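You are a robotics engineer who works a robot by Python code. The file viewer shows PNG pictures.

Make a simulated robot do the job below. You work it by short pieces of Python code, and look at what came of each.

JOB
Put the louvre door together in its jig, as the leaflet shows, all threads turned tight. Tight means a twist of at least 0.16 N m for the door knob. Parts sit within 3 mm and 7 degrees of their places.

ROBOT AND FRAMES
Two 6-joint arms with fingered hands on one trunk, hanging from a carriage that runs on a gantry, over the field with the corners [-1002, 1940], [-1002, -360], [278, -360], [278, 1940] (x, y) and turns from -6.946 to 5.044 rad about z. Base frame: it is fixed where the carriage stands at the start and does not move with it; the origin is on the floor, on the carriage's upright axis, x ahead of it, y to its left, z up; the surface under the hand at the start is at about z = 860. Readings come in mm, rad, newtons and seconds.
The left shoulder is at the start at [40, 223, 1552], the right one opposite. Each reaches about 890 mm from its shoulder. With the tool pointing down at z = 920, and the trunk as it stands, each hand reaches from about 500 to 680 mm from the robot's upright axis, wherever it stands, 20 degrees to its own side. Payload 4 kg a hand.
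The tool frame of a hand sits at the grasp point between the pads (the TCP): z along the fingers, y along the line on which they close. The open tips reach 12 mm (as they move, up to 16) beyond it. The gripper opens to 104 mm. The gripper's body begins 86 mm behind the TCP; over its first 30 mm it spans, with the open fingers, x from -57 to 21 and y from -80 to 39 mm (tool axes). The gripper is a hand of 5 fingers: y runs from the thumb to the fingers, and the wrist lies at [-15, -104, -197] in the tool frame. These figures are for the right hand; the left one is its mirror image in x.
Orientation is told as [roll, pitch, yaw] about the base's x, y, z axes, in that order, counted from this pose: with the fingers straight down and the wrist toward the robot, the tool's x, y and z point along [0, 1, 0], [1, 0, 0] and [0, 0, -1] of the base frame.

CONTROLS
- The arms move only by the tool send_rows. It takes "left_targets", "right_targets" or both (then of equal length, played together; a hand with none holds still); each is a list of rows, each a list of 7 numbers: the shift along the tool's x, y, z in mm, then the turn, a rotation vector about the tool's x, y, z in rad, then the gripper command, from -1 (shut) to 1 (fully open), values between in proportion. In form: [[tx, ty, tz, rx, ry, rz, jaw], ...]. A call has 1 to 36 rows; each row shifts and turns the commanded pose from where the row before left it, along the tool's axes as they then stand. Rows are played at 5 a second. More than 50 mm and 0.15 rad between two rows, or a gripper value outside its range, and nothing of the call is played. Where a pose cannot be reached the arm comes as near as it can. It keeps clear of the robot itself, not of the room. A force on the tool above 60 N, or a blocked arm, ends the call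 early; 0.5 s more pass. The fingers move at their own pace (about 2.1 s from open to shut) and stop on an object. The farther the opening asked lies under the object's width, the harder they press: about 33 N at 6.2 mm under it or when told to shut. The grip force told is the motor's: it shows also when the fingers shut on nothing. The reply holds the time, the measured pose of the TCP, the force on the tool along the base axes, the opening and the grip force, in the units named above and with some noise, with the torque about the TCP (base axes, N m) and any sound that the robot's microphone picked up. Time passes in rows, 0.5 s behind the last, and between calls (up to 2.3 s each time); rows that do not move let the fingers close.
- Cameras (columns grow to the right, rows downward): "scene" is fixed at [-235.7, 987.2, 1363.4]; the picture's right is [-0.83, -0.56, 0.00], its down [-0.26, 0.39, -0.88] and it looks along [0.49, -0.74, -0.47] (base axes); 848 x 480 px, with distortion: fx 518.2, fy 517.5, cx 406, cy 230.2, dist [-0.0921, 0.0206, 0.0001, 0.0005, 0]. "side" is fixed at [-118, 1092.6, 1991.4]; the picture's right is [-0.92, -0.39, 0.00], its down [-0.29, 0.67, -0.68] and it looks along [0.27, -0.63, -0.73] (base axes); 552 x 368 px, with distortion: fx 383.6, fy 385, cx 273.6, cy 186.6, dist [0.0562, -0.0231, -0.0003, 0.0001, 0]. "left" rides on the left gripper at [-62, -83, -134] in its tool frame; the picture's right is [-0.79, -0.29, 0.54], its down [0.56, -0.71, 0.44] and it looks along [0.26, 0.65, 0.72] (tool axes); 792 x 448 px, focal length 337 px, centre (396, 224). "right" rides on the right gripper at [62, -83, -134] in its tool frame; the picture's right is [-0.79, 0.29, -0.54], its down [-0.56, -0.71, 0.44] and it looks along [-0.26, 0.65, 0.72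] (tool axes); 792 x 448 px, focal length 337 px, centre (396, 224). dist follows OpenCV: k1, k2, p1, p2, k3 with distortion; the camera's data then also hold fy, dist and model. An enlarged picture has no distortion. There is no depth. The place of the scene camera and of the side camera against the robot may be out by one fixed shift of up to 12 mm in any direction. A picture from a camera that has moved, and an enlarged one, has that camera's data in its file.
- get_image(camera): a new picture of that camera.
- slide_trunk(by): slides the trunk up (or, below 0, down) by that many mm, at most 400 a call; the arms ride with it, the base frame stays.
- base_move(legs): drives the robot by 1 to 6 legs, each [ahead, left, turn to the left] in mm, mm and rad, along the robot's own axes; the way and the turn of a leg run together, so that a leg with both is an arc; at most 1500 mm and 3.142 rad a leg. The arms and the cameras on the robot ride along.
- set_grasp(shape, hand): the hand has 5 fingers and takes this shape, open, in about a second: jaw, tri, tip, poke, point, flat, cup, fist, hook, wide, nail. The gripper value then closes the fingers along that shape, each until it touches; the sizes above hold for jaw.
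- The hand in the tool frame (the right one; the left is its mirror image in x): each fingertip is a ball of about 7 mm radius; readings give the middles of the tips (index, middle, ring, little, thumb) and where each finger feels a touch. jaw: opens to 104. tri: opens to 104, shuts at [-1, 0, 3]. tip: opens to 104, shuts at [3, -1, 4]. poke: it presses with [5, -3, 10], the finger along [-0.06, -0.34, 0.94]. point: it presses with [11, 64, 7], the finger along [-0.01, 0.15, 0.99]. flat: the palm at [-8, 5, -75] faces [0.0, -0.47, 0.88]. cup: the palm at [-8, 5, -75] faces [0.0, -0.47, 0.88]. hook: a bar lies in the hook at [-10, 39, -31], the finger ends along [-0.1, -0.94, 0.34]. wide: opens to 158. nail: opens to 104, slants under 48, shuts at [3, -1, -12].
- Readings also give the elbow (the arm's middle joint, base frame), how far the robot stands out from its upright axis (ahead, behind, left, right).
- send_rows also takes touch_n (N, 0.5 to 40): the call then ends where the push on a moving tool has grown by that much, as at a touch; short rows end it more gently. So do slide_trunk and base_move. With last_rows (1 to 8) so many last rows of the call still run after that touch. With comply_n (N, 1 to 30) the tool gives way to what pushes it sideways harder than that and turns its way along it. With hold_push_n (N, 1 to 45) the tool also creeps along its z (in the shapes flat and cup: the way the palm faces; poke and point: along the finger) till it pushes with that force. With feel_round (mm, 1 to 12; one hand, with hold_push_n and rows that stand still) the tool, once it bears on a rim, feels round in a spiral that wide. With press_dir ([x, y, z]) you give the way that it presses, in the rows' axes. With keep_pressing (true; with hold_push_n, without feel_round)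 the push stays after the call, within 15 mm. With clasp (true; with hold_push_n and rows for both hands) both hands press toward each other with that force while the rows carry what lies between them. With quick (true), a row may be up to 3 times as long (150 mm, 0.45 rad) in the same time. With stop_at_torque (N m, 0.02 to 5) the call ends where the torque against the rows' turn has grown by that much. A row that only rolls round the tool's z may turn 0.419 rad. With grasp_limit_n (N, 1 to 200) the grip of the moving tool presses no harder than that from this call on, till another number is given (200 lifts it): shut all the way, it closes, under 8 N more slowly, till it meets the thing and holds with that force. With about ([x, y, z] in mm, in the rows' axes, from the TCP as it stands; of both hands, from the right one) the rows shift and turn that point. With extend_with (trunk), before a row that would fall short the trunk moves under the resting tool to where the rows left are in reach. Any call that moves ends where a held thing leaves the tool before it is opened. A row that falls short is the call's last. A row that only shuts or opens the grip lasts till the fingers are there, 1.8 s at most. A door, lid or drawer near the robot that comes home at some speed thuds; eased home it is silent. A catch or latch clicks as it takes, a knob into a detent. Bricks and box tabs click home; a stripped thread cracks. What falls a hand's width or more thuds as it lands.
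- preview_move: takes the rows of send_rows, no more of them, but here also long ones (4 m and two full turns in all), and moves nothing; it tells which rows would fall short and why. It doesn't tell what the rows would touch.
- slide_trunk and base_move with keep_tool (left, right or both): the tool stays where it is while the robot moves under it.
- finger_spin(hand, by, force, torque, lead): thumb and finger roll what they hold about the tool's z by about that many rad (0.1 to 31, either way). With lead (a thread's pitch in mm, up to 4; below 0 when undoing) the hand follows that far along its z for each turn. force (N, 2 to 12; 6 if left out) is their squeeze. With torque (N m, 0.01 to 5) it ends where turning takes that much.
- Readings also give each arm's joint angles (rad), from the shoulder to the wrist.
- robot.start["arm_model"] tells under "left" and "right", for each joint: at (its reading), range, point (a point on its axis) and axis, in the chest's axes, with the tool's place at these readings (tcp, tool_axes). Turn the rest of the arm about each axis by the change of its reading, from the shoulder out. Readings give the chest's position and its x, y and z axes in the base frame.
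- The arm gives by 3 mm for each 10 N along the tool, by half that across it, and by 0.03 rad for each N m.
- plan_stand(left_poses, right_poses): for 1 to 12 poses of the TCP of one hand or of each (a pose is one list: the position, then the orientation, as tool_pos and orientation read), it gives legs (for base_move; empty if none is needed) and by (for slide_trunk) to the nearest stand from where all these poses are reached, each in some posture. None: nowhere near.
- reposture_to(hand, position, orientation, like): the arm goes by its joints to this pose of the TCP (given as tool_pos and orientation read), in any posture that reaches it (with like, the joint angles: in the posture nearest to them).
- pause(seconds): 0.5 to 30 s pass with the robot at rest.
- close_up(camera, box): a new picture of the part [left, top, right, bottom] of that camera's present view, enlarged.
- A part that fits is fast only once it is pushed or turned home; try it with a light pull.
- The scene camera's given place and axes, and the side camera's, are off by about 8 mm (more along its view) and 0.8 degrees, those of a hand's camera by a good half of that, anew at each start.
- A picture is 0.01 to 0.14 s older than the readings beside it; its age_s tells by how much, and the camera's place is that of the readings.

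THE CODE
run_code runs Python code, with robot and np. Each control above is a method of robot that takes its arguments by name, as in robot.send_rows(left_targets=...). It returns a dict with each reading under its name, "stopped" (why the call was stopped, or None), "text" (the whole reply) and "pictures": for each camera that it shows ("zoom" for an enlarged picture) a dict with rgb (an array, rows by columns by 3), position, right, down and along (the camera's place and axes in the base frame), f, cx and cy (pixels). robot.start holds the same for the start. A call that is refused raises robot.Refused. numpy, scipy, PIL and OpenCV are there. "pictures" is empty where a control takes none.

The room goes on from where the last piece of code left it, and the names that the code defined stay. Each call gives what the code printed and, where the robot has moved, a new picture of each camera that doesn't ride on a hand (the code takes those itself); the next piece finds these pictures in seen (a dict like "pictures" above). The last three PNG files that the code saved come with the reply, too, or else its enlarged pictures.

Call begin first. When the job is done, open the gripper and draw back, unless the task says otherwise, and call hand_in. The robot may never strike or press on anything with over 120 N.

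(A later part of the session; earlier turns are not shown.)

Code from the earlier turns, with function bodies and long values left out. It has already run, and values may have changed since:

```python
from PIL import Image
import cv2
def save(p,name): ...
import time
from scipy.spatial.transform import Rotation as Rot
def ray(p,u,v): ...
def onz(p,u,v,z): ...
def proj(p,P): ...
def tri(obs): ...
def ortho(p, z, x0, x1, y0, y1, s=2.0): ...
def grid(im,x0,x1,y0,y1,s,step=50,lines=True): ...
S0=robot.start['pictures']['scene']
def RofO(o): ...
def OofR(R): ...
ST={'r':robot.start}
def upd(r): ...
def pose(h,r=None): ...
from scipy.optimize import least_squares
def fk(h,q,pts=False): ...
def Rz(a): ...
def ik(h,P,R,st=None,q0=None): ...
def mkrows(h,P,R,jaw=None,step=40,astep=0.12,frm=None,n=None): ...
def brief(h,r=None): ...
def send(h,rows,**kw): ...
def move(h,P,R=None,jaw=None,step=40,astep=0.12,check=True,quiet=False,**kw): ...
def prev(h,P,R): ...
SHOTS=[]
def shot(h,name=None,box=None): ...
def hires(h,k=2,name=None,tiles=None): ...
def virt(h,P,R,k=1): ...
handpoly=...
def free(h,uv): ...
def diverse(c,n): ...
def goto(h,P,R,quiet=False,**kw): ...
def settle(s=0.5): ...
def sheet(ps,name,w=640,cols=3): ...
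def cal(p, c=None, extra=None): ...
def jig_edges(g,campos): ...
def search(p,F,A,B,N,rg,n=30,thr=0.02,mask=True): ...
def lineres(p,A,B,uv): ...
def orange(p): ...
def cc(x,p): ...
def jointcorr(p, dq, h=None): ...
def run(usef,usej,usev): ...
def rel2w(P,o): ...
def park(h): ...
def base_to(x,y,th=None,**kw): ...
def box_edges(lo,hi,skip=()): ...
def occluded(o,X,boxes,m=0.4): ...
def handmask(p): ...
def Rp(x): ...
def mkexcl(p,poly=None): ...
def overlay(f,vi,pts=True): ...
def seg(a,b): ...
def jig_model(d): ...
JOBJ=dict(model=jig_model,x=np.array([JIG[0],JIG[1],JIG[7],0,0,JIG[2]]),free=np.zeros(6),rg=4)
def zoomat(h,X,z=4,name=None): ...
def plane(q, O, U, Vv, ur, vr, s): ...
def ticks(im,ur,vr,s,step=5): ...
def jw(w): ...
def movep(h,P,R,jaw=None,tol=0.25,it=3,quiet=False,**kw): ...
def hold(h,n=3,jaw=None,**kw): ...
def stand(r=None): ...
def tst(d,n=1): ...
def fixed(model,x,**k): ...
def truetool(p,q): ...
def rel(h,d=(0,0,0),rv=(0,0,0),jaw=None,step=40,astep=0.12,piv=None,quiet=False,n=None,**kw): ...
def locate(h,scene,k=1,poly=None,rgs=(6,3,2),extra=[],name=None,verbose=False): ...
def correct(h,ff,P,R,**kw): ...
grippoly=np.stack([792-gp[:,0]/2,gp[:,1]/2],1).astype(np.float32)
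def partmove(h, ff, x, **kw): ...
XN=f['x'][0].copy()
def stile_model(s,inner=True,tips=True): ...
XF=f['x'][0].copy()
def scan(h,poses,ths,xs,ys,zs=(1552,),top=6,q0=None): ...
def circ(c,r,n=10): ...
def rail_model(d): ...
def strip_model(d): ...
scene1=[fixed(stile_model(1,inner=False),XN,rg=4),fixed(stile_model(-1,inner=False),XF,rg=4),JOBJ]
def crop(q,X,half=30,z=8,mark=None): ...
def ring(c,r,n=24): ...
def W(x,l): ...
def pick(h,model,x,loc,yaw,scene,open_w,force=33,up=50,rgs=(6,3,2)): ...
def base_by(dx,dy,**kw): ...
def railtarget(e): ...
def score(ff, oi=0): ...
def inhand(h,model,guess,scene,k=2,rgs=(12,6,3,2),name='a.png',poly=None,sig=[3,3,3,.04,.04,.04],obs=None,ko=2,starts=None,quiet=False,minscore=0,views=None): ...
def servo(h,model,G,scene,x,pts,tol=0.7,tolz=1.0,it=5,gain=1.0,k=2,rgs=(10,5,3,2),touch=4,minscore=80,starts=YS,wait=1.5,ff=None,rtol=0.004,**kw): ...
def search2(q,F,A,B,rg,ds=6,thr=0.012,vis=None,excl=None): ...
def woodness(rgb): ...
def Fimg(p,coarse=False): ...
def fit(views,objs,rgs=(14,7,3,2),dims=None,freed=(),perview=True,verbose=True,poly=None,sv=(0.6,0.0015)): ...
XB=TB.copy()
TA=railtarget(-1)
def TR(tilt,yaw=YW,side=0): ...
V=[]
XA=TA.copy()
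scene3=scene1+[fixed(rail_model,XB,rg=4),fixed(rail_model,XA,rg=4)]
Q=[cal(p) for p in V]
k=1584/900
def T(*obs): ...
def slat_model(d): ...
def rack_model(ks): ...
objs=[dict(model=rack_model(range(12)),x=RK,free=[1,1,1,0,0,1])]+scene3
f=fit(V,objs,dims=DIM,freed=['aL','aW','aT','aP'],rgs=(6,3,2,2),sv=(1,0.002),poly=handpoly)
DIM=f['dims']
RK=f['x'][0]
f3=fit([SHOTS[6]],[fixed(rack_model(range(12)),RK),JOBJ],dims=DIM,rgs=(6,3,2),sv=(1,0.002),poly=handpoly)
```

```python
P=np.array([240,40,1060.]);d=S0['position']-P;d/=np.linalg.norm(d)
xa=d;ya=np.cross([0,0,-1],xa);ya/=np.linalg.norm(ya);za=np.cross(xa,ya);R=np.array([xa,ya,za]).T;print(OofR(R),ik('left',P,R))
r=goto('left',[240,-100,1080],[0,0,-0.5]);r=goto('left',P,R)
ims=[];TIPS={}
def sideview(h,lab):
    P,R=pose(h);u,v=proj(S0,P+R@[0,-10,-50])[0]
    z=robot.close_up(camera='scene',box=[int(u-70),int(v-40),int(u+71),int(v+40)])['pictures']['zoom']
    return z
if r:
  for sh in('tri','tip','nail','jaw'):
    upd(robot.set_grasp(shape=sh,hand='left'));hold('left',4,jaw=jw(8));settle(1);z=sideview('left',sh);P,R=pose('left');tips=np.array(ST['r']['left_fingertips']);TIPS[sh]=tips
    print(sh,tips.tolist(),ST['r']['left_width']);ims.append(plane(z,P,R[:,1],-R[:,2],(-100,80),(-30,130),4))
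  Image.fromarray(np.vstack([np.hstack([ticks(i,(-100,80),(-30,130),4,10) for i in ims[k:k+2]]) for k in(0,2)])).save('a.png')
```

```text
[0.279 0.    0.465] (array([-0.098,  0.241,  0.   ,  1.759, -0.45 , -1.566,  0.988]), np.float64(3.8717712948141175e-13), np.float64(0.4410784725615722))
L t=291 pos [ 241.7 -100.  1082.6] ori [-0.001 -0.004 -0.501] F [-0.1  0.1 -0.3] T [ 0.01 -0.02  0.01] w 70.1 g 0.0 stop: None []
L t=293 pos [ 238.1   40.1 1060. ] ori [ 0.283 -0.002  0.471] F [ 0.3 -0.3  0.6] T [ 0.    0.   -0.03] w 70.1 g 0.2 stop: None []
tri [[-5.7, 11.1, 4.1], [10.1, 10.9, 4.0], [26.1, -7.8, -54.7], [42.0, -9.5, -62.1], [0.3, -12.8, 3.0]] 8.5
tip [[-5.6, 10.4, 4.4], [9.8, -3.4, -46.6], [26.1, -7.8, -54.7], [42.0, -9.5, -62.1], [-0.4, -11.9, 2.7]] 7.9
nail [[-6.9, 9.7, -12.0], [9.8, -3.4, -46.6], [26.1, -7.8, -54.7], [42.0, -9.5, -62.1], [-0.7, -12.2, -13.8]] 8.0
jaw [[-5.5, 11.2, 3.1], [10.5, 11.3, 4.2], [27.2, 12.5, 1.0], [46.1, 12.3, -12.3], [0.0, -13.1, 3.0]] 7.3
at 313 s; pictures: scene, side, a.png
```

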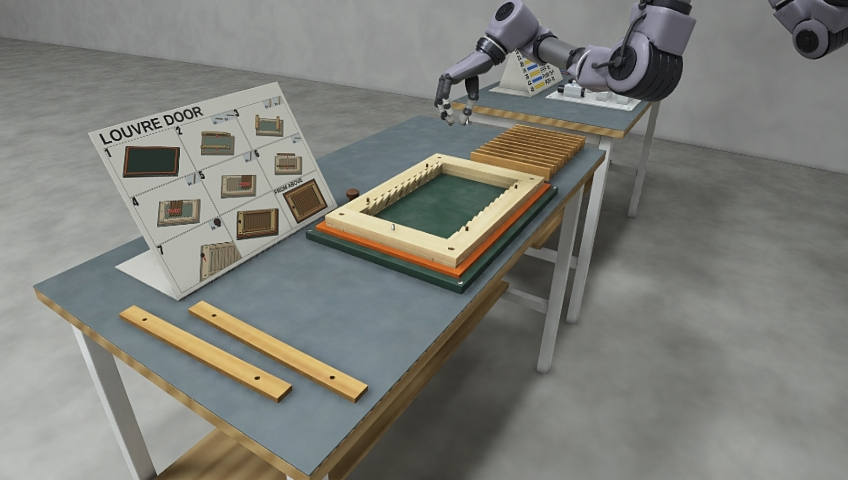

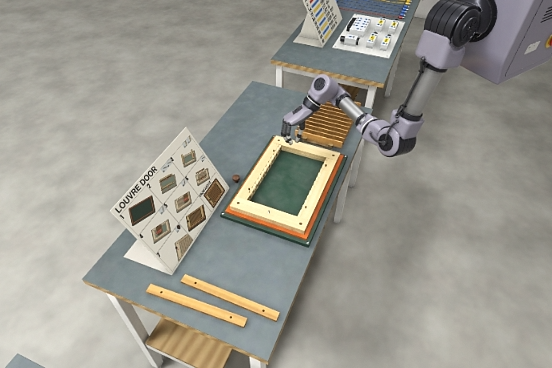

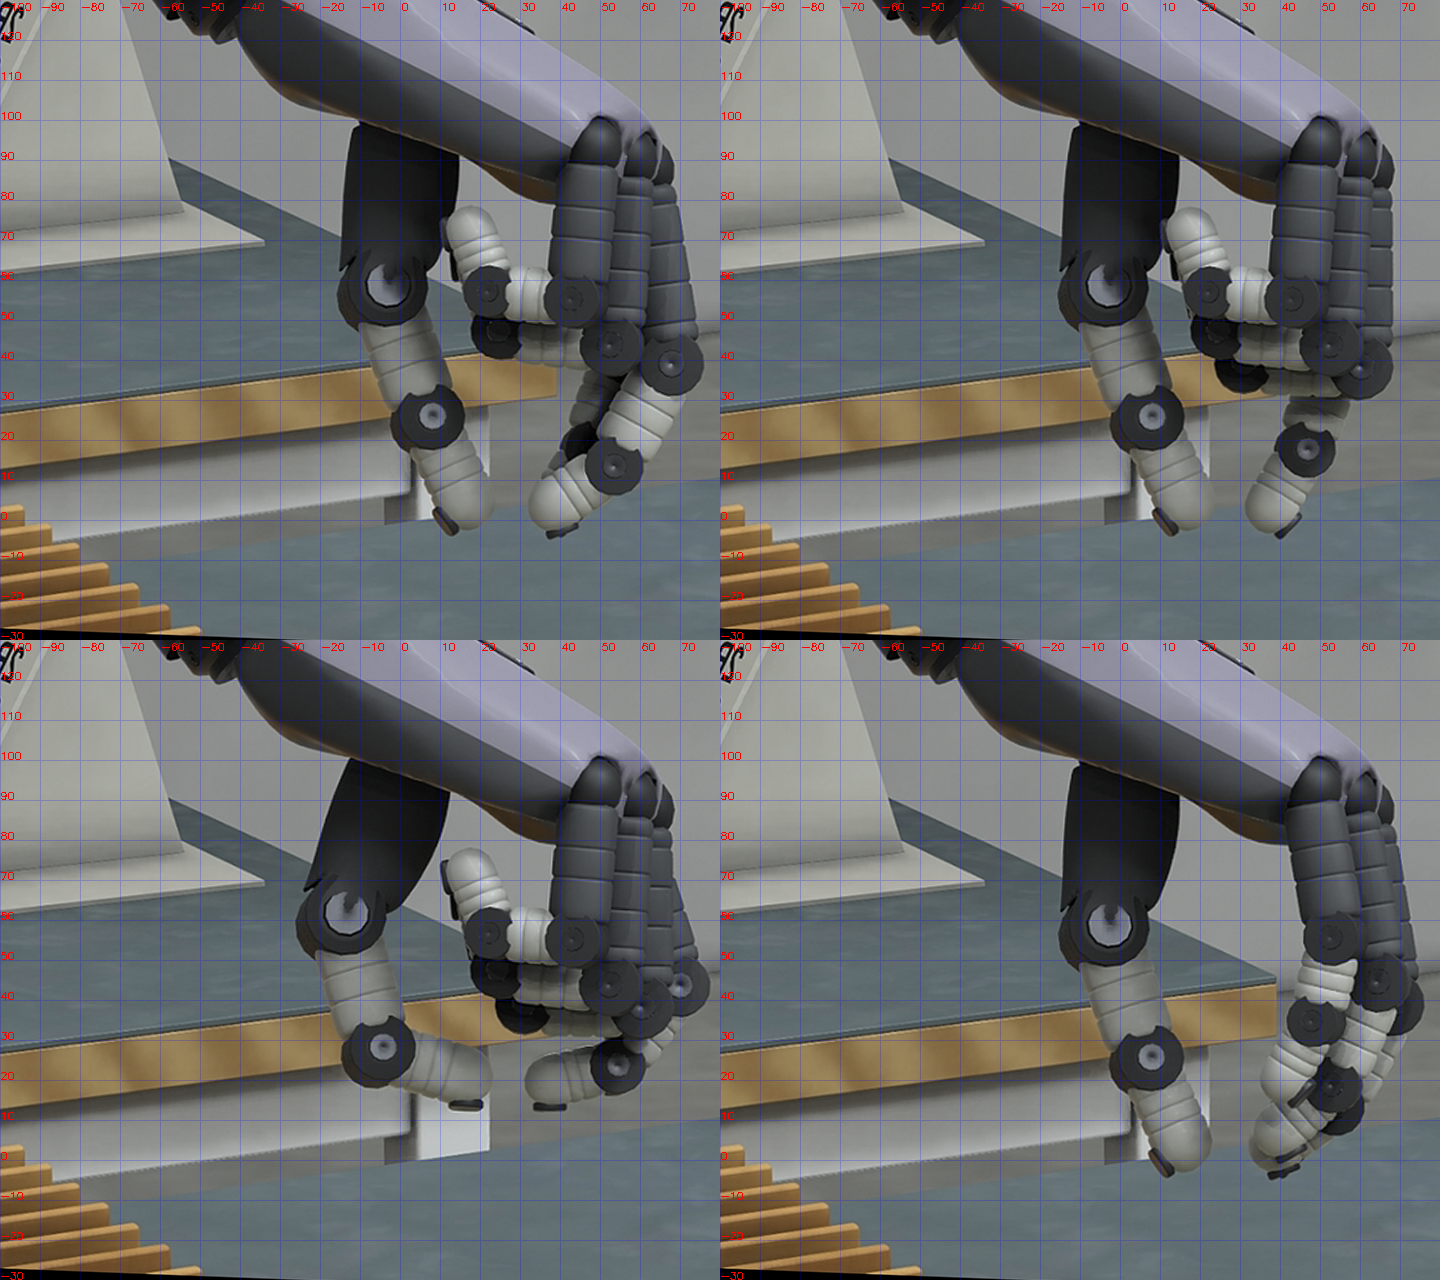

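```python
upd(robot.set_grasp(shape='tri',hand='left'));hold('left',4,jaw=jw(14))
goto('left',[240,-60,1080],[0,0,-0.6])
out=[]
for zc in(1552,1480):
 for th in(-0.9,-1.2,-1.57):
  for a in(380,440,500,560):
    for b in(250,330,410):
        stt=np.r_[np.array([233,0,0])-Rz(th)@[a,b,0],th];stt[2]=zc;ms=[];q0=[0.3,0.2,0,1.1,0,-0.8,0];qs=[]
        for P,tl in(([233,0,900],0),([233,0,980],0),([233,-20,960],0.87),([233,0,900],0.87)):
            q,e,m=ik('left',P,TR(tl),stt,q0);q0=q
            if e>0.5: break
            ms.append(min(m,q[1]+0.15,(q[3]-0.2),abs(q[5])-0.2));qs.append(q)
        else: out.append((round(min(ms),2),zc,th,a,b,qs[0].round(2),qs[-1].round(2)))
out.sort(key=lambda a:-a[0])
for o in out[:14]: print(o)
```

```text
L t=319 pos [ 241.   -60.5 1078.8] ori [-0.003  0.002 -0.596] F [ 0.1 -0.4  0.4] T [ 0.    0.01 -0.01] w 13.9 g 0.1 stop: None []
(np.float64(0.38), 1552, -1.57, 380, 410, array([-0.22,  0.35,  0.  ,  1.45,  0.41, -0.59, -0.08]), array([ 0.47,  0.23,  0.  ,  0.63,  0.18, -1.34, -0.19]))
(np.float64(0.33), 1552, -1.2, 380, 410, array([-0.18,  0.45,  0.  ,  1.42,  0.87, -0.7 , -0.68]), array([ 0.42,  0.18,  0.  ,  0.72,  0.07, -1.34, -0.49]))
(np.float64(0.3), 1480, -1.2, 440, 410, array([-0.08,  0.49,  0.  ,  1.54,  0.78, -0.88, -0.51]), array([ 0.55,  0.19,  0.  ,  0.75,  0.05, -1.51, -0.49]))
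(np.float64(0.3), 1480, -1.57, 440, 410, array([-0.12,  0.39,  0.  ,  1.58,  0.38, -0.81,  0.  ]), array([ 0.6 ,  0.23,  0.  ,  0.67,  0.16, -1.51, -0.18]))
(np.float64(0.29), 1552, -0.9, 380, 410, array([-0.1 ,  0.5 ,  0.  ,  1.33,  1.11, -0.87, -1.09]), array([ 0.35,  0.15,  0.  ,  0.82, -0.01, -1.34, -0.73]))
(np.float64(0.29), 1480, -0.9, 440, 410, array([ 0.  ,  0.53,  0.  ,  1.45,  1.03, -1.02, -0.9 ]), array([ 0.49,  0.15,  0.  ,  0.86, -0.02, -1.52, -0.75]))
(np.float64(0.25), 1552, -1.57, 380, 330, array([-0.24,  0.15,  0.  ,  1.52,  0.16, -0.64, -0.01]), array([ 0.36,  0.1 ,  0.  ,  0.84,  0.09, -1.43, -0.07]))
(np.float64(0.23), 1480, -1.57, 440, 330, array([-0.13,  0.17,  0.  ,  1.65,  0.16, -0.88,  0.02]), array([ 0.5 ,  0.11,  0.  ,  0.87,  0.08, -1.6 , -0.07]))
(np.float64(0.19), 1552, -1.2, 380, 330, array([-0.21,  0.26,  0.  ,  1.53,  0.6 , -0.74, -0.56]), array([ 0.35,  0.05,  0.  ,  0.86, -0.04, -1.42, -0.38]))
(np.float64(0.19), 1480, -0.9, 380, 410, array([-0.22,  0.62,  0.  ,  1.63,  1.08, -0.91, -0.83]), array([ 0.25,  0.18,  0.  ,  1.21,  0.02, -1.63, -0.73]))
(np.float64(0.19), 1480, -1.2, 440, 330, array([-0.09,  0.28,  0.  ,  1.65,  0.54, -0.95, -0.43]), array([ 0.48,  0.05,  0.  ,  0.89, -0.04, -1.59, -0.4 ]))
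(np.float64(0.17), 1480, -1.2, 380, 410, array([-0.29,  0.56,  0.  ,  1.7 ,  0.8 , -0.79, -0.42]), array([ 0.3 ,  0.22,  0.  ,  1.14,  0.11, -1.65, -0.46]))
(np.float64(0.17), 1480, -1.57, 380, 410, array([-0.32,  0.44,  0.  ,  1.73,  0.37, -0.75,  0.1 ]), array([ 0.32,  0.28,  0.  ,  1.1 ,  0.24, -1.66, -0.12]))
(np.float64(0.14), 1552, -0.9, 380, 330, array([-0.15,  0.33,  0.  ,  1.48,  0.86, -0.89, -0.94]), array([ 0.31,  0.01,  0.  ,  0.92, -0.13, -1.4 , -0.64]))
at 319 s; pictures: scene, side
```

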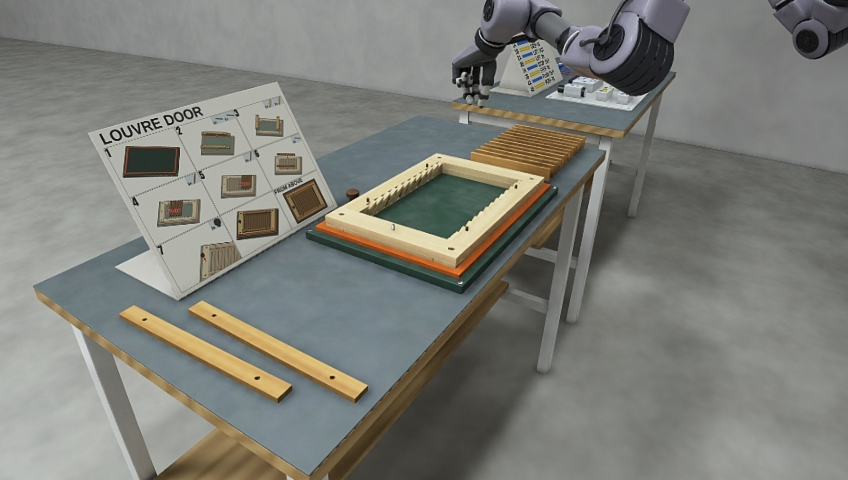

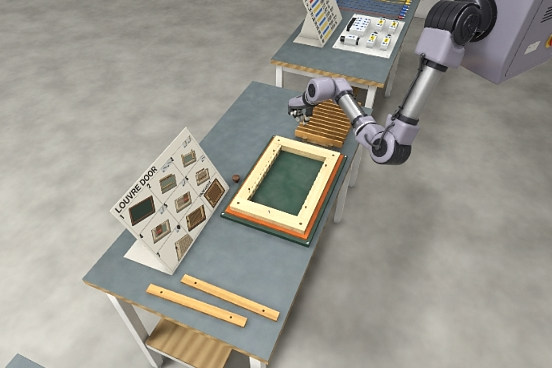

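```python
st=stand();upd(robot.base_move(legs=[[0,0,float(-np.pi/2-st[3])]]))
def rackslat(j): return np.r_[W(RK,[0,-j*DIM['aP'],DIM['aW']/2]),0,0,RK[5]]
xs=rackslat(11);print(xs)
base_to(-147,xs[1]+500,-np.pi/2)
goto('left',[xs[0],xs[1],940],TR(0));settle()
left_in_rack=list(range(12))
ff=locate('left',[fixed(rack_model(left_in_rack),RK)],k=2,poly=grippoly,name='a.png',rgs=(8,4,2));print(ST['r']['left_fingertips'])
```

```text
[ 207.767 -524.155  882.585    0.       0.      -0.   ]
stand [-148.1    -24.1   1550.8     -1.569] None
L t=325 pos [ 208.8 -522.   941. ] ori [-0.001 -0.001 -1.577] F [ 0.6 -1.   0.1] T [ 0.01 -0.01  0.  ] w 13.9 g 0.0 stop: None []
seen tool [ 209.33 -520.97  939.9 ] [0.0002, -0.0017, -1.5745] n 307
[[-7.5, 13.1, 3.8], [10.5, 13.2, 4.1], [26.9, -7.0, -55.6], [42.2, -10.6, -61.8], [0.4, -15.5, 2.9]]
at 326 s; pictures: scene, side, a.png
```

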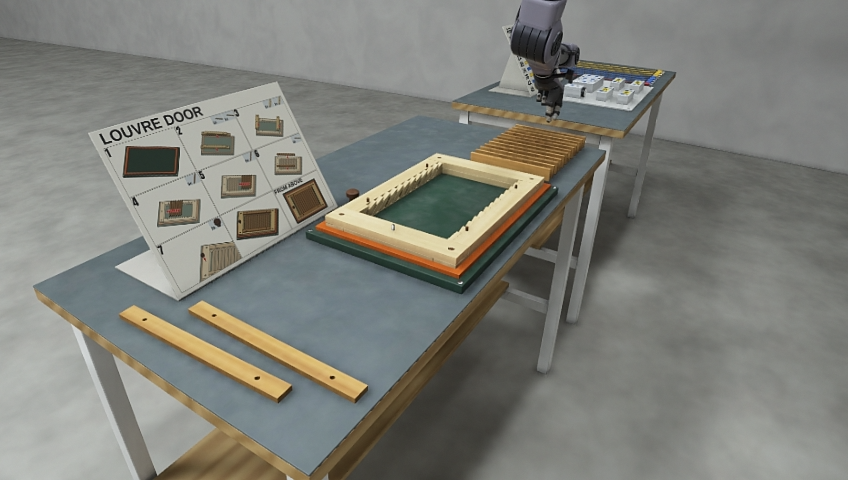

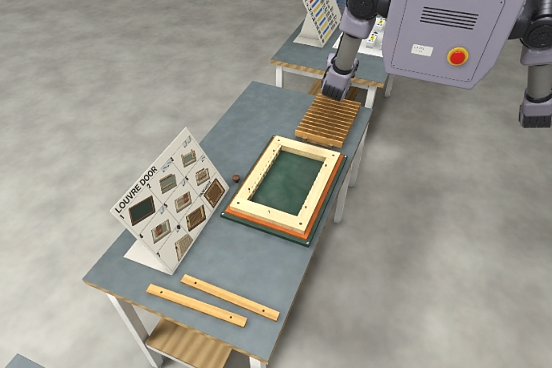

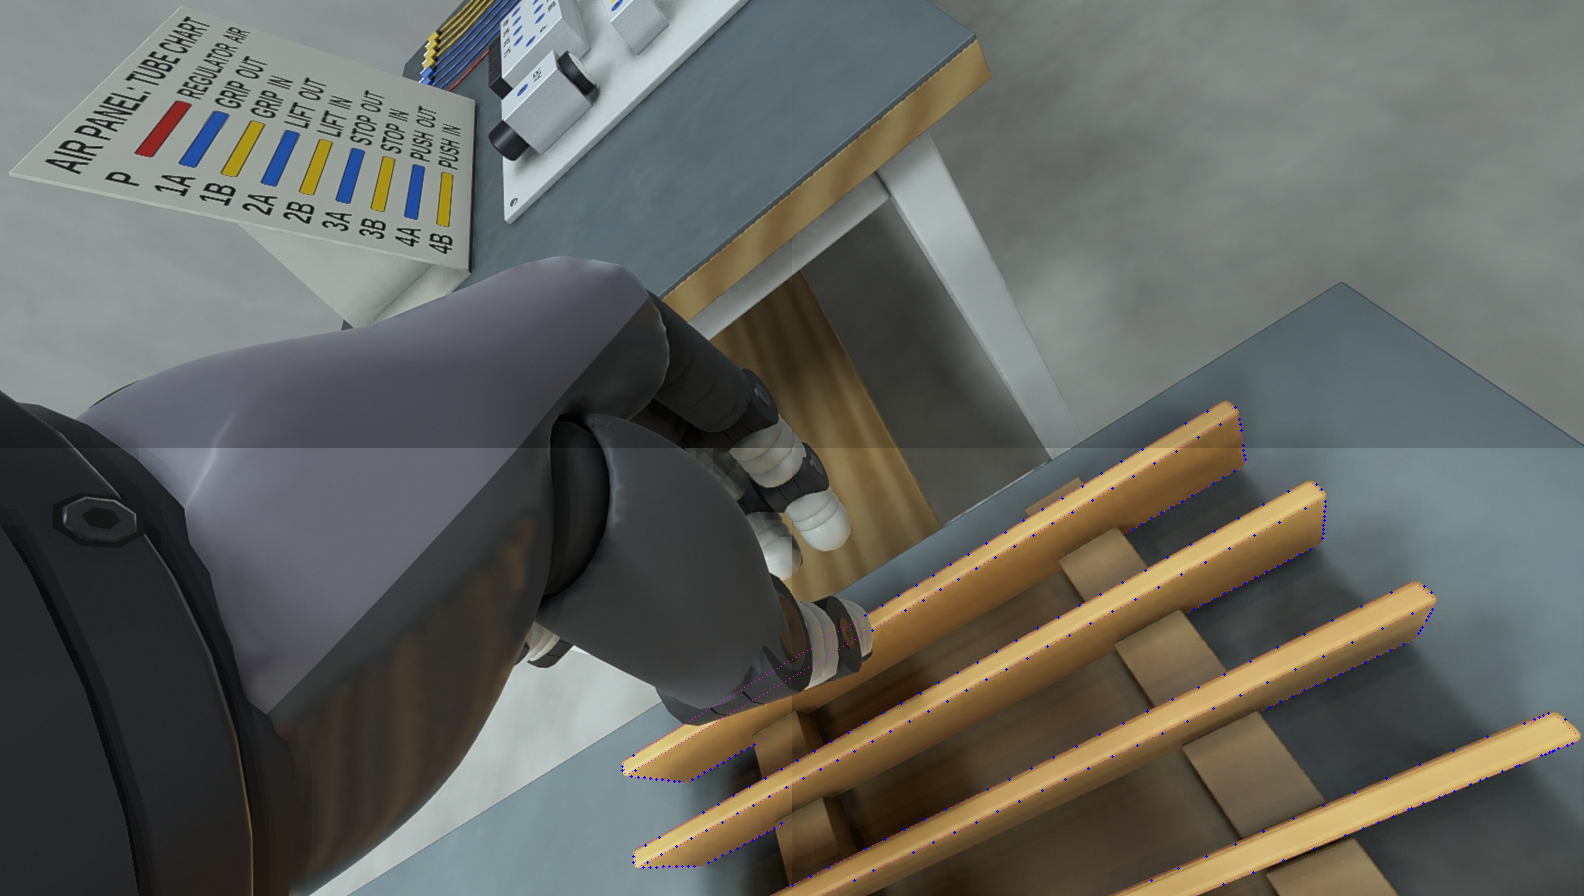

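```python
Pg=np.array([xs[0]-1,xs[1]-1.0,895.5])
r=correct('left',ff,Pg+[0,0,14],TR(0),touch_n=4);settle()
ff=locate('left',[fixed(rack_model(left_in_rack),RK)],k=1,poly=grippoly,rgs=(5,3,2))
r=rel('left',Pg-ff['tool'][0],touch_n=3,step=3);assert not r['stopped']
ff=locate('left',[fixed(rack_model(left_in_rack),RK)],k=1,poly=grippoly,rgs=(5,3,2))
r=hold('left',5,jaw=-1,grasp_limit_n=18);brief('left');print(r.get('left_touch'),r['left_fingertips'])
Pt,Rt=ff['tool'];G=(Rt.T@(xs[:3]-Pt),Rt.T@Rp(xs));print(G[0])
rel('left',[0,0,15],step=3,touch_n=8);rel('left',[0,0,55],step=15);settle(1);left_in_rack=left_in_rack[:-1]
ff=inhand('left',slat_model,G,[fixed(rack_model(left_in_rack),RK)],sig=[2,2,2,.1,.05,.05]);G=ff['grip'];print(np.round(Rot.from_matrix(G[1]@np.diag([1,-1,-1])).as_rotvec(),4).tolist())
```

```text
L t=327 pos [ 206.7 -526.9  910.6] ori [ 0.004  0.002 -1.571] F [-0.1 -0.1  0. ] T [ 0.03 -0.02  0.  ] w 13.9 g 0.1 stop: None []
seen tool [ 207.55 -524.95  910.55] [0.0008, 0.0001, -1.5708] n 272
L t=329 pos [ 205.  -527.5  895.7] ori [ 0.004  0.    -1.571] F [-0.3  0.5 -0.7] T [0.02 0.01 0.03] w 13.9 g 0.1 stop: None []
seen tool [ 205.88 -525.81  895.25] [0.003, -0.0005, -1.5707] n 261
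L t=331 pos [ 204.6 -525.8  895.9] ori [ 0.004  0.004 -1.571] F [-0.28  1.35  0.58] T [ 0.01 -0.03  0.  ] w 0.0 g 17.4 stop: None []
[[-5.7, 2.6, 4.0], [10.3, 2.7, 3.0], None, None, [-0.3, -2.4, 4.2]] [[-6.3, 7.5, 4.3], [9.9, 7.6, 4.6], [27.9, -7.2, -63.5], [42.3, -9.8, -67.7], [-0.1, -7.5, 2.6]]
[ 1.847 -1.663 12.667]
L t=332 pos [ 206.2 -527.6  911.4] ori [ 0.004  0.002 -1.571] F [-0.1  1.   0.9] T [0.01 0.01 0.  ] w 0.0 g 17.8 stop: None []
L t=334 pos [ 206.6 -528.4  965.3] ori [ 0.004  0.002 -1.571] F [ 0.5  0.  -0.3] T [ 0.   -0.03  0.02] w 0.0 g 18.3 stop: None []
part [ 208.68 -527.39  952.57] [0.1027, -0.0257, 0.0308] score 60 in tool [ 1.83  1.49 12.03] tool [ 206.8 -525.9  964.6] [-0.0003, 0.0006, -1.5705]
[0.1025, 0.0244, -0.0318]
at 335 s; pictures: scene, side, a.png
```

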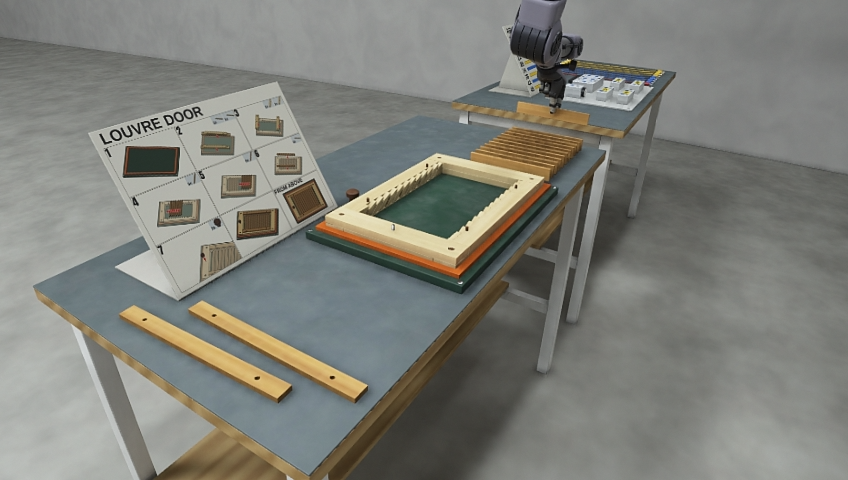

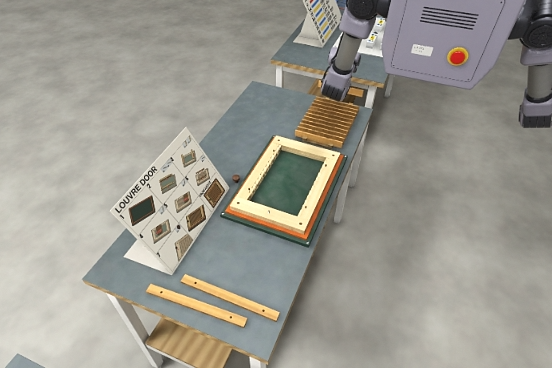

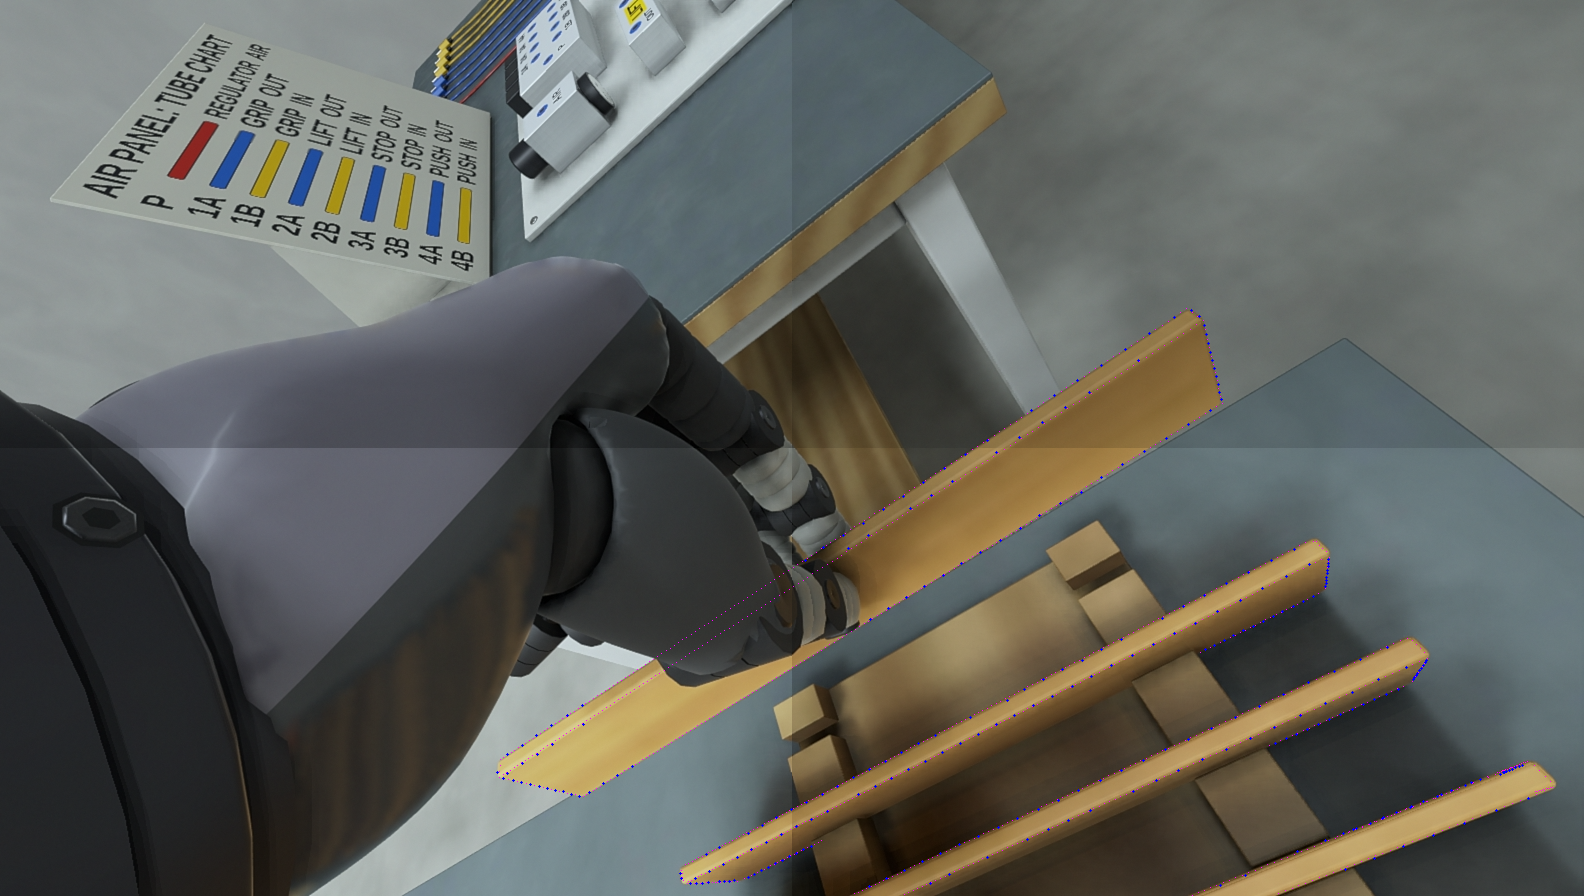

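```python
def rbox(c,half,r,trim=1.0,cut=None):
    # core edges of a rounded box, with the normals of the two faces at each
    c=np.array(c,float);h=np.array(half,float)-r;E=[];N=[]
    for ax in range(3):
        o=[a for a in range(3) if a!=ax]
        for s0 in(1,-1):
            for s1 in(1,-1):
                A=np.zeros(3);A[o[0]]=s0*h[o[0]];A[o[1]]=s1*h[o[1]];B=A.copy();A[ax]=-h[ax];B[ax]=h[ax]
                n0=np.zeros(3);n0[o[0]]=s0;n1=np.zeros(3);n1[o[1]]=s1
                E.append((c+A,c+B));N.append((n0,n1))
    return E,N
def slat_model(d):
    half=np.array([d['aL'],d['aT'],d['aW']])/2;E,N=rbox([0,0,0],half,d['aR'])
    return E,[(-half+0.25,half-0.25)],N,d['aR']
def rack_model(ks):
    def m(d):
        E=[];B=[];N=[];half=np.array([d['aL'],d['aT'],d['aW']])/2
        for k in ks:
            c=np.array([0,-k*d['aP'],half[2]]);e,n=rbox(c,half,d['aR']);E+=e;N+=n;B.append((c-half+0.25,c+half-0.25))
        for s in(1,-1): B.append((np.array([s*54-10,-330,-6]),np.array([s*54+10,18,11])))
        return E,B,N,d['aR']
    return m
def voff(A,B,nn,cl,crease):
    # offset direction of the visible outline of a rounded edge; None if it is not seen
    v=cl-(A+B)/2;t=(B-A)/np.linalg.norm(B-A);v=v-t*(v@t);v/=np.linalg.norm(v)
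    a,b=nn[0]@v,nn[1]@v
    if a<=0 and b<=0: return None
    if a>0 and b>0: return (nn[0]+nn[1])/np.sqrt(2) if (crease and min(a,b)>0.25) else None
    u=np.cross(t,v);return u if u@(nn[0]+nn[1])>0 else -u
def fit(views,objs,rgs=(14,7,3,2),dims=None,freed=(),perview=True,verbose=True,poly=None,sv=(0.6,0.0015),crease=False):
    dims=dict(dims or {});n=len(views);no=len(objs)
    y0=np.r_[np.concatenate([o['x'] for o in objs]),[dims[k] for k in freed],np.zeros(6*n)]
    act=np.r_[np.concatenate([o['free'] for o in objs]),np.ones(len(freed)),np.full(6*n,perview)].astype(bool)
    sc=np.r_[np.tile([1,1,1,.004,.004,.004],no),np.ones(len(freed)),np.tile([1,1,1,.003,.003,.003],n)]
    sig=np.r_[np.concatenate([o.get('sig',[5,5,5,.05,.05,.05]) for o in objs]),np.full(len(freed),5.),np.tile([sv[0]]*3+[sv[1]]*3,n)]
    yi=y0.copy();Fs=[Fimg(p) for p in views];Fc=[Fimg(p,True) for p in views] if max(rgs)>3 else None;EX=[mkexcl(p,poly) for p in views]
    M0=[o['model'](dims) for o in objs];M0=[(np.array(m[0]),)+tuple(m[1:]) for m in M0]
    def unpack(y):
        d=dict(dims);d.update({k:y[6*no+i] for i,k in enumerate(freed)})
        M=[o['model'](d) for o in objs] if freed else M0;Ps=[(y[6*i:6*i+3],Rp(y[6*i:6*i+6])) for i in range(no)]
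        b=6*no+len(freed);Q=[cal(p,extra=y[b+6*i:b+6*i+6]) for i,p in enumerate(views)]
        return d,M,Ps,Q
    for rg in rgs:
        d,M,Ps,Q=unpack(y0);OB=[];DRAW=[]
        for vi,q in enumerate(Q):
            def vis(X):
                occ=np.zeros(len(X),bool)
                for m,(t,R) in zip(M,Ps): occ|=occluded(R.T@(q['position']-t),(X-t)@R,m[1])
                return ~occ
            for oi,(m,(t,R)) in enumerate(zip(M,Ps)):
                r_=min(rg,objs[oi].get('rg',99))*max(1,q['f']/674);cl=R.T@(q['position']-t)
                for ei,(A,B) in enumerate(m[0]):
                    u=np.zeros(3)
                    if len(m)>2:
                        u=voff(A,B,m[2][ei],cl,crease)
                        if u is None: continue
                        A=A+m[3]*u;B=B+m[3]*u
                    DRAW.append((vi,oi,A,B))
                    uv=search2(q,Fc[vi] if (rg>3 and objs[oi].get('wood',objs[oi] is not JOBJ)) else Fs[vi],R@A+t,R@B+t,r_,vis=vis,excl=EX[vi],thr=0.012 if rg<=3 else 0.02,ds=objs[oi].get('ds',6))
                    if len(uv)>=1: OB.append((vi,oi,ei,uv,u))
        UV=np.concatenate([o[3] for o in OB]);ob_=np.concatenate([np.full(len(o[3]),k) for k,o in enumerate(OB)])
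        off=np.cumsum([0]+[len(m[0]) for m in M]);eidx=np.array([off[o[1]]+o[2] for o in OB]);v=np.array([o[0] for o in OB]);vi_=v[ob_];oi_=np.array([o[1] for o in OB]);U=np.array([o[4] for o in OB])
        def raw(y):
            d,M,Ps,Q=unpack(y)
            AB=np.concatenate([np.array(M[i][0]).reshape(-1,2,3) for i in range(no)])[eidx]+(U*np.array([m[3] if len(m)>2 else 0 for m in M])[oi_][:,None])[:,None]
            AB=np.einsum('nij,nkj->nki',np.array([p[1] for p in Ps])[oi_],AB)+np.array([p[0] for p in Ps])[oi_][:,None]
            C=np.array([[q['right'],q['down'],q['along']] for q in Q])[v];O=np.array([q['position'] for q in Q])[v]
            nn=np.einsum('nij,nj->ni',C,np.cross(AB[:,0]-O,AB[:,1]-O));nn/=np.hypot(nn[:,0],nn[:,1])[:,None]
            K=np.array([[q['cx'],q['cy'],q['f']] for q in Q])[vi_];nn=nn[ob_]
            return (nn[:,0]*(UV[:,0]-K[:,0])+nn[:,1]*(UV[:,1]-K[:,1])+nn[:,2]*K[:,2])*674/K[:,2]
        def res(z):
            y=y0.copy();y[act]=z;r=raw(y)
            fs=max(0.6,rg/4);r=np.sign(r)*fs*np.sqrt(np.log1p((r/fs)**2))
            return np.r_[r,((y-yi)/sig)[act]*1.0]
        ya=y0[act].copy();s=least_squares(lambda z:res(ya+z*sc[act]),np.zeros(act.sum()),max_nfev=20,diff_step=None,x_scale=1.0);y0[act]=ya+s.x*sc[act]
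    d,M,Ps,Q=unpack(y0);r=raw(y0);oo=oi_[ob_]
    good=[int(np.sum((oo==i)&(np.abs(r)<1.0))) for i in range(no)]
    cov=np.linalg.inv(s.jac.T@s.jac);sd=np.zeros(len(y0));sd[act]=np.sqrt(np.diag(cov))*sc[act]*0.5
    if verbose:
        print('pts',len(UV),'med',np.median(np.abs(r)).round(2),{k:round(float(d[k]),2) for k in freed})
        for i in range(no):
            if any(objs[i]['free']): print(' obj',i,y0[6*i:6*i+3].round(2),(y0[6*i+3:6*i+6]).round(4).tolist(),'good',good[i],'of',int(np.sum(oo==i)),'sd',sd[6*i:6*i+6].round(3).tolist())
        if perview: print(' view corr',(y0[6*no+len(freed):].reshape(-1,6)*[1,1,1,1e3,1e3,1e3]).round(1).tolist())
    return dict(x=[y0[6*i:6*i+6].copy() for i in range(no)],dims=d,Q=Q,M=M,Ps=Ps,OB=OB,good=good,DRAW=DRAW,sd=sd)
def score(ff,oi=0): return ff['good'][oi]
def overlay(f,vi,pts=True):
    q=f['Q'][vi];im=q['rgb'].copy()
    for v_,oi,A,B in f['DRAW']:
        if v_!=vi: continue
        t,R=f['Ps'][oi];X=A+np.outer(np.linspace(0,1,max(4,int(np.linalg.norm(B-A)/1.5))),B-A);X=X@R.T+t
        occ=np.zeros(len(X),bool)
        for m,(t2,R2) in zip(f['M'],f['Ps']): occ|=occluded(R2.T@(q['position']-t2),(X-t2)@R2,m[1])
        X=X[~occ&((X-q['position'])@q['along']>30)]
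        if len(X):
            for u,v in proj(q,X):
                if 0<=u<im.shape[1]-1 and 0<=v<im.shape[0]-1: im[int(round(v)),int(round(u))]=(255,0,255)
    if pts:
        for o in f['OB']:
            if o[0]==vi:
                for u,v in o[3]: cv2.circle(im,(int(round(u)),int(round(v))),1,(0,0,255),-1)
    return im
D2=dict(DIM,aL=220,aT=5.8,aW=33,aR=1.0)
near=[p for p in SHOTS if p.get('k')==2 and p['cam']=='left' and p['tool'][0][1]<-500][0]
objs=[dict(model=rack_model(range(12)),x=RK+[0,0,-0.3,0,0,0],free=[1,1,1,0,0,1],ds=10),JOBJ]
t=time.time();f=fit(V+[SHOTS[6],near],objs,dims=D2,freed=['aL','aW','aT','aP','aR'],rgs=(5,3,2),sv=(1,0.002),poly=handpoly);print(time.time()-t)
Image.fromarray(overlay(f,5)[350:,550:]).save('a.png')
```

```text
pts 2622 med 0.11 {'aL': 220.37, 'aW': 33.97, 'aT': 5.21, 'aP': 28.51, 'aR': 1.15}
 obj 0 [ 207.82 -210.5   865.55] [0.0, 0.0, -0.001] good 2204 of 2273 sd [0.063, 0.035, 0.11, 0.0, 0.0, 0.0]
 view corr [[1.0, 0.7, -1.1, -1.3, 0.9, -1.2], [-0.6, -1.5, -1.2, -0.3, 0.2, 1.4], [1.0, 0.5, -1.1, -0.6, 0.0, -0.1], [0.5, -0.3, 0.2, 0.8, -1.2, 0.7], [0.0, -0.3, -0.3, -1.2, 0.8, 1.5], [0.9, 0.6, 0.0, 0.1, -0.2, -1.0]]
9.658052444458008
at 335 s; pictures: a.png
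```

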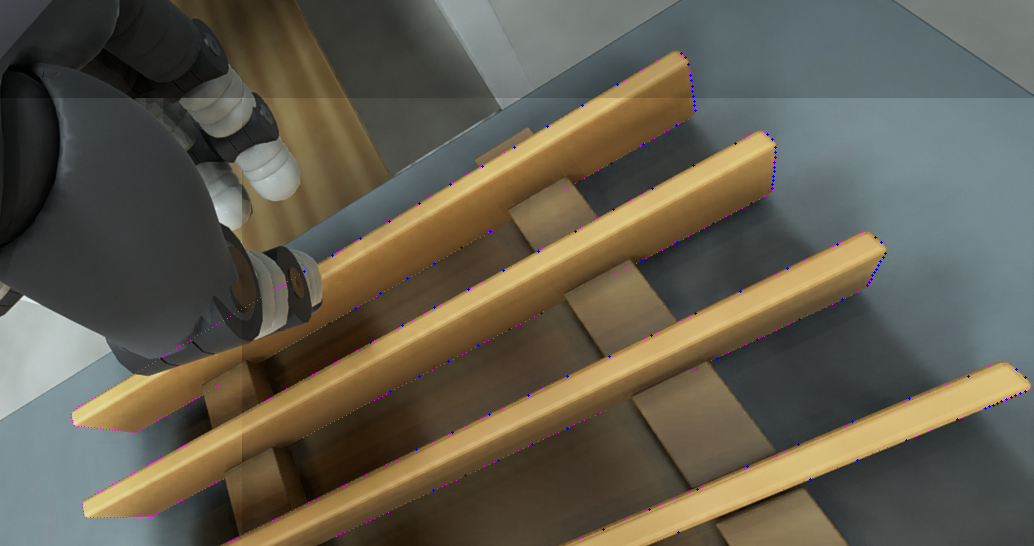

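```python
DIM.update({k:float(f['dims'][k]) for k in['aL','aW','aT','aP','aR']});RK=f['x'][0].copy();RK[5]=-0.0005
def gr(G): return np.round(Rot.from_matrix(G[1]@np.diag([1,-1,-1])).as_rotvec(),3).tolist()
SS=[2,2,2,.1,.05,.05]
ff=inhand('left',slat_model,G,[fixed(rack_model(left_in_rack),RK,ds=10)],sig=SS,views=ff['views'],name=None);G=ff['grip'];print(gr(G),ff['sd'][:6])
CX=(XN[0]+XF[0])/2;CY=(XN[1]+XF[1])/2;print(CX,CY,XN,XF)
A40=np.radians(40);SD=np.array([0,-np.cos(A40),np.sin(A40)]);ND=np.array([0,np.sin(A40),np.cos(A40)])
def slot(k,delta=0,dn=0,droll=0):
    return np.r_[np.array([CX,CY+143-26*k,878.05+15])+delta*SD+dn*ND,np.pi/2-A40+droll,0,-0.0008]
xt=slot(0,50);print(xt)
st=stand();base_to(-147,xt[1]+385,-np.pi/2);brief('left')
Rt=Rp(xt)@G[1].T;Pt=xt[:3]-Rt@G[0];print(Pt,OofR(Rt),ik('left',Pt,Rt))
r=goto('left',Pt+[0,0,25],Rt,step=20,astep=0.08);settle(1)
ff=inhand('left',slat_model,G,scene3,sig=SS);G=ff['grip'];print(gr(G),ff['sd'][:6])
```

```text
part [ 208.65 -527.36  951.96] [0.0982, -0.0272, 0.0311] score 64 in tool [ 1.85  1.35 11.88] tool [ 206.8 -526.   963.8] [0.0002, -0.0002, -1.5705]
[0.099, 0.025, -0.032] [0.17  0.111 0.202 0.002 0.003 0.002]
233.25105366934335 88.67434369510562 [109.186  88.749 878.05    0.      0.     -0.001] [357.316  88.6   878.05    0.      0.     -0.001]
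[233.251 193.372 925.189   0.873   0.     -0.001]
stand [-146.5    580.2   1553.1     -1.571] None
L t=338 pos [206.6  76.  965.6] ori [ 0.004  0.002 -1.573] F [ 1.   0.5 -0.9] T [-0.03  0.03 -0.01] w 0.0 g 17.9 stop: None []
[231.761 186.04  934.699] [-0.057  0.773 -1.615] (array([ 0.312,  0.223,  0.   ,  1.036,  0.242, -1.492, -0.126]), np.float64(3.2340326233731217e-13), np.float64(0.5149241234464235))
L t=341 pos [230.5 184.4 961. ] ori [-0.06   0.775 -1.613] F [-0.3 -0.4 -0.2] T [ 0.    0.01 -0.01] w 0.0 g 18.2 stop: None []
part [233.2  195.01 950.4 ] [0.8261, -0.0004, 0.014] score 61 in tool [ 2.13  1.19 11.65] tool [231.5 187.7 959.6] [-0.062, 0.7723, -1.6145]
[0.053, 0.021, -0.042] [0.173 0.08  0.202 0.002 0.003 0.001]
at 342 s; pictures: scene, side, a.png
```

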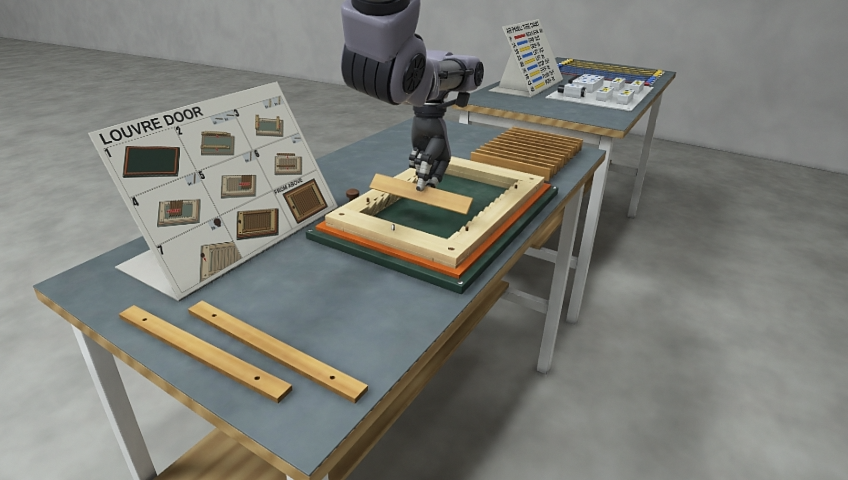

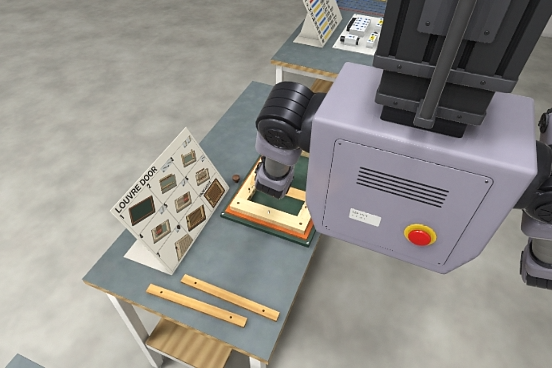

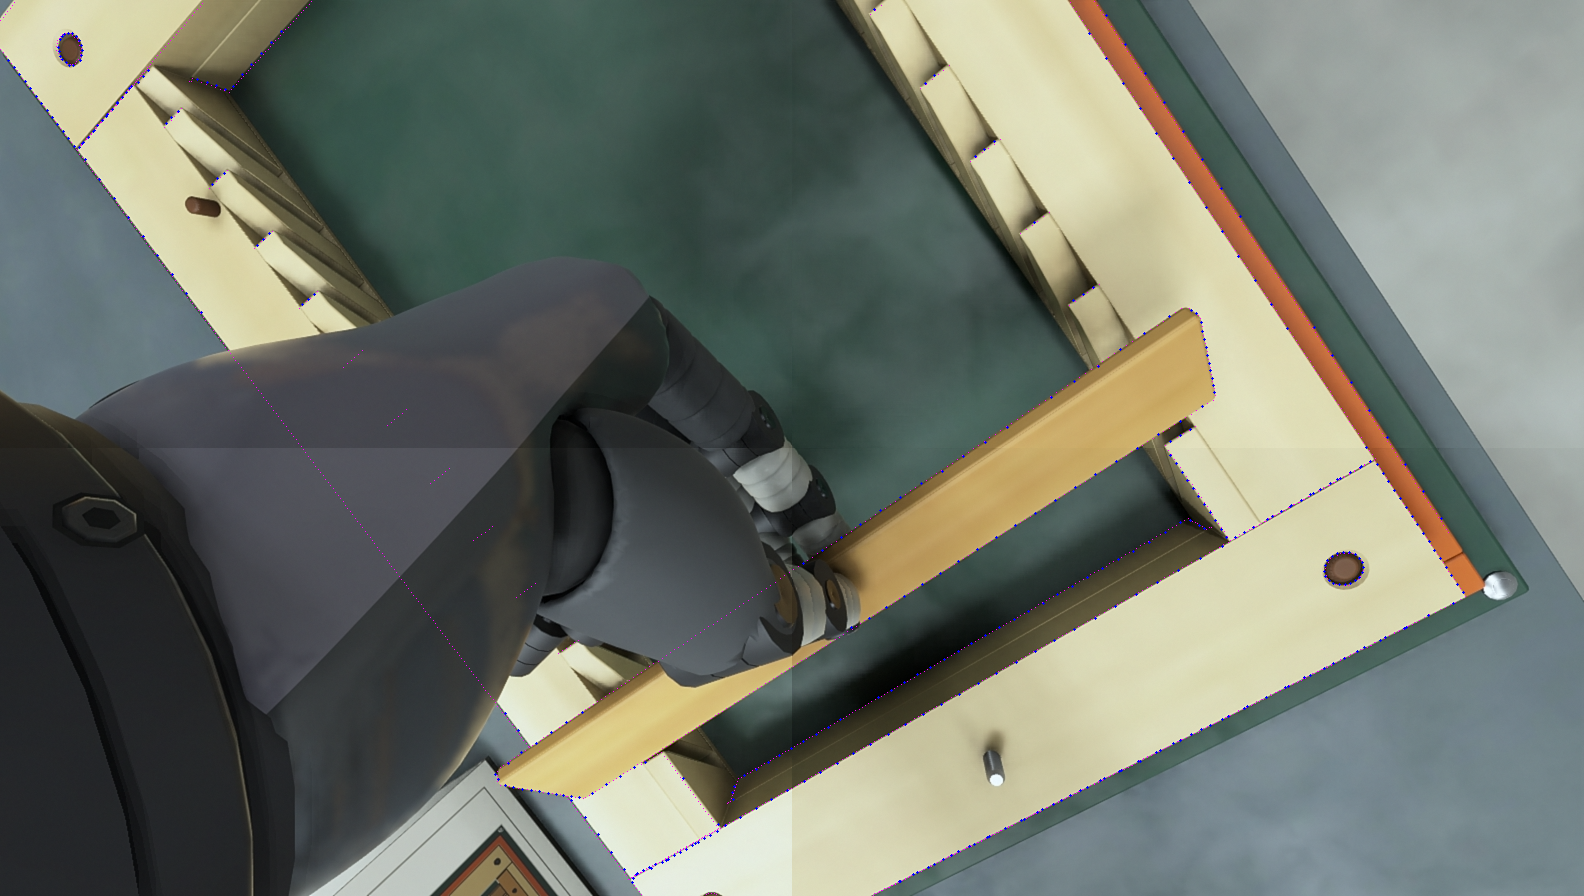

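```python
SP=[[-110,0,-17],[110,0,-17]]
def sservo(G,scene,x,ff=None,tolx=0.55,toln=0.8,it=5,k=1,rtol=0.03,verbose=True):
    h='left'
    for i in range(it+1):
        if ff is None or i>0:
            ff=inhand(h,slat_model,G,scene,k=k,rgs=(8,5,3,2) if k==1 else (12,6,3,2),name=None,quiet=True,sig=SS,minscore=45,starts=[np.zeros(6),[0,0,0,0,0,.03],[0,0,0,0,0,-.03],[0,0,0,.06,0,0],[0,0,0,-.06,0,0]])
        if not ff.get('ok',True): print('poor fit',ff['score']);ff['conv']=False;return ff
        G=ff['grip'];x0=ff['x'][0]
        e=np.array([W(x0,p)-W(x,p) for p in SP]);ex=e[:,0].mean();en=e@ND;es=e@SD;er=x0[3]-x[3]
        if verbose: print(' ',i,'ex %.1f'%ex,'en',en.round(1),'es',es.round(1),'roll %.3f'%er,'grip',gr(G),'sc',ff['score'])
        ff['conv']=abs(ex)<tolx and np.abs(en).max()<toln and np.abs(es).max()<2 and abs(es[0]-es[1])<2 and abs(er)<rtol
        if ff['conv'] or i==it: break
        if abs(en[0]-en[1])<toln*1.2 and abs(es[0]-es[1])<1.6 and abs(er)<rtol*0.8: r=rel(h,-e.mean(0),quiet=True,touch_n=3,n=max(2,int(np.abs(e).max()/8)))
        else: r=partmove(h,ff,x,quiet=True,touch_n=3,n=max(2,int(np.abs(e).max()/8)))
        settle(0.5)
        if r['stopped']: print(r['stopped']);brief(h);ff['conv']=False;break
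    return ff
ff=sservo(G,scene3,slot(0,46,-0.5),ff=ff,k=2);G=ff['grip'];print(ff['conv']);Image.fromarray(overlay(ff,0)).save('a.png')
```

```text
0 ex -0.2 en [19.  21.2] es [20.2 17.8] roll -0.047 grip [0.053, 0.021, -0.042] sc 61
  1 ex -0.5 en [-0.8 -0.6] es [-1.4  0.9] roll -0.000 grip [0.057, 0.024, -0.045] sc 62
  2 ex 0.4 en [0.6 0.3] es [-0.  -0.7] roll 0.002 grip [0.057, 0.024, -0.045] sc 62
True
at 345 s; pictures: scene, side, a.png
```

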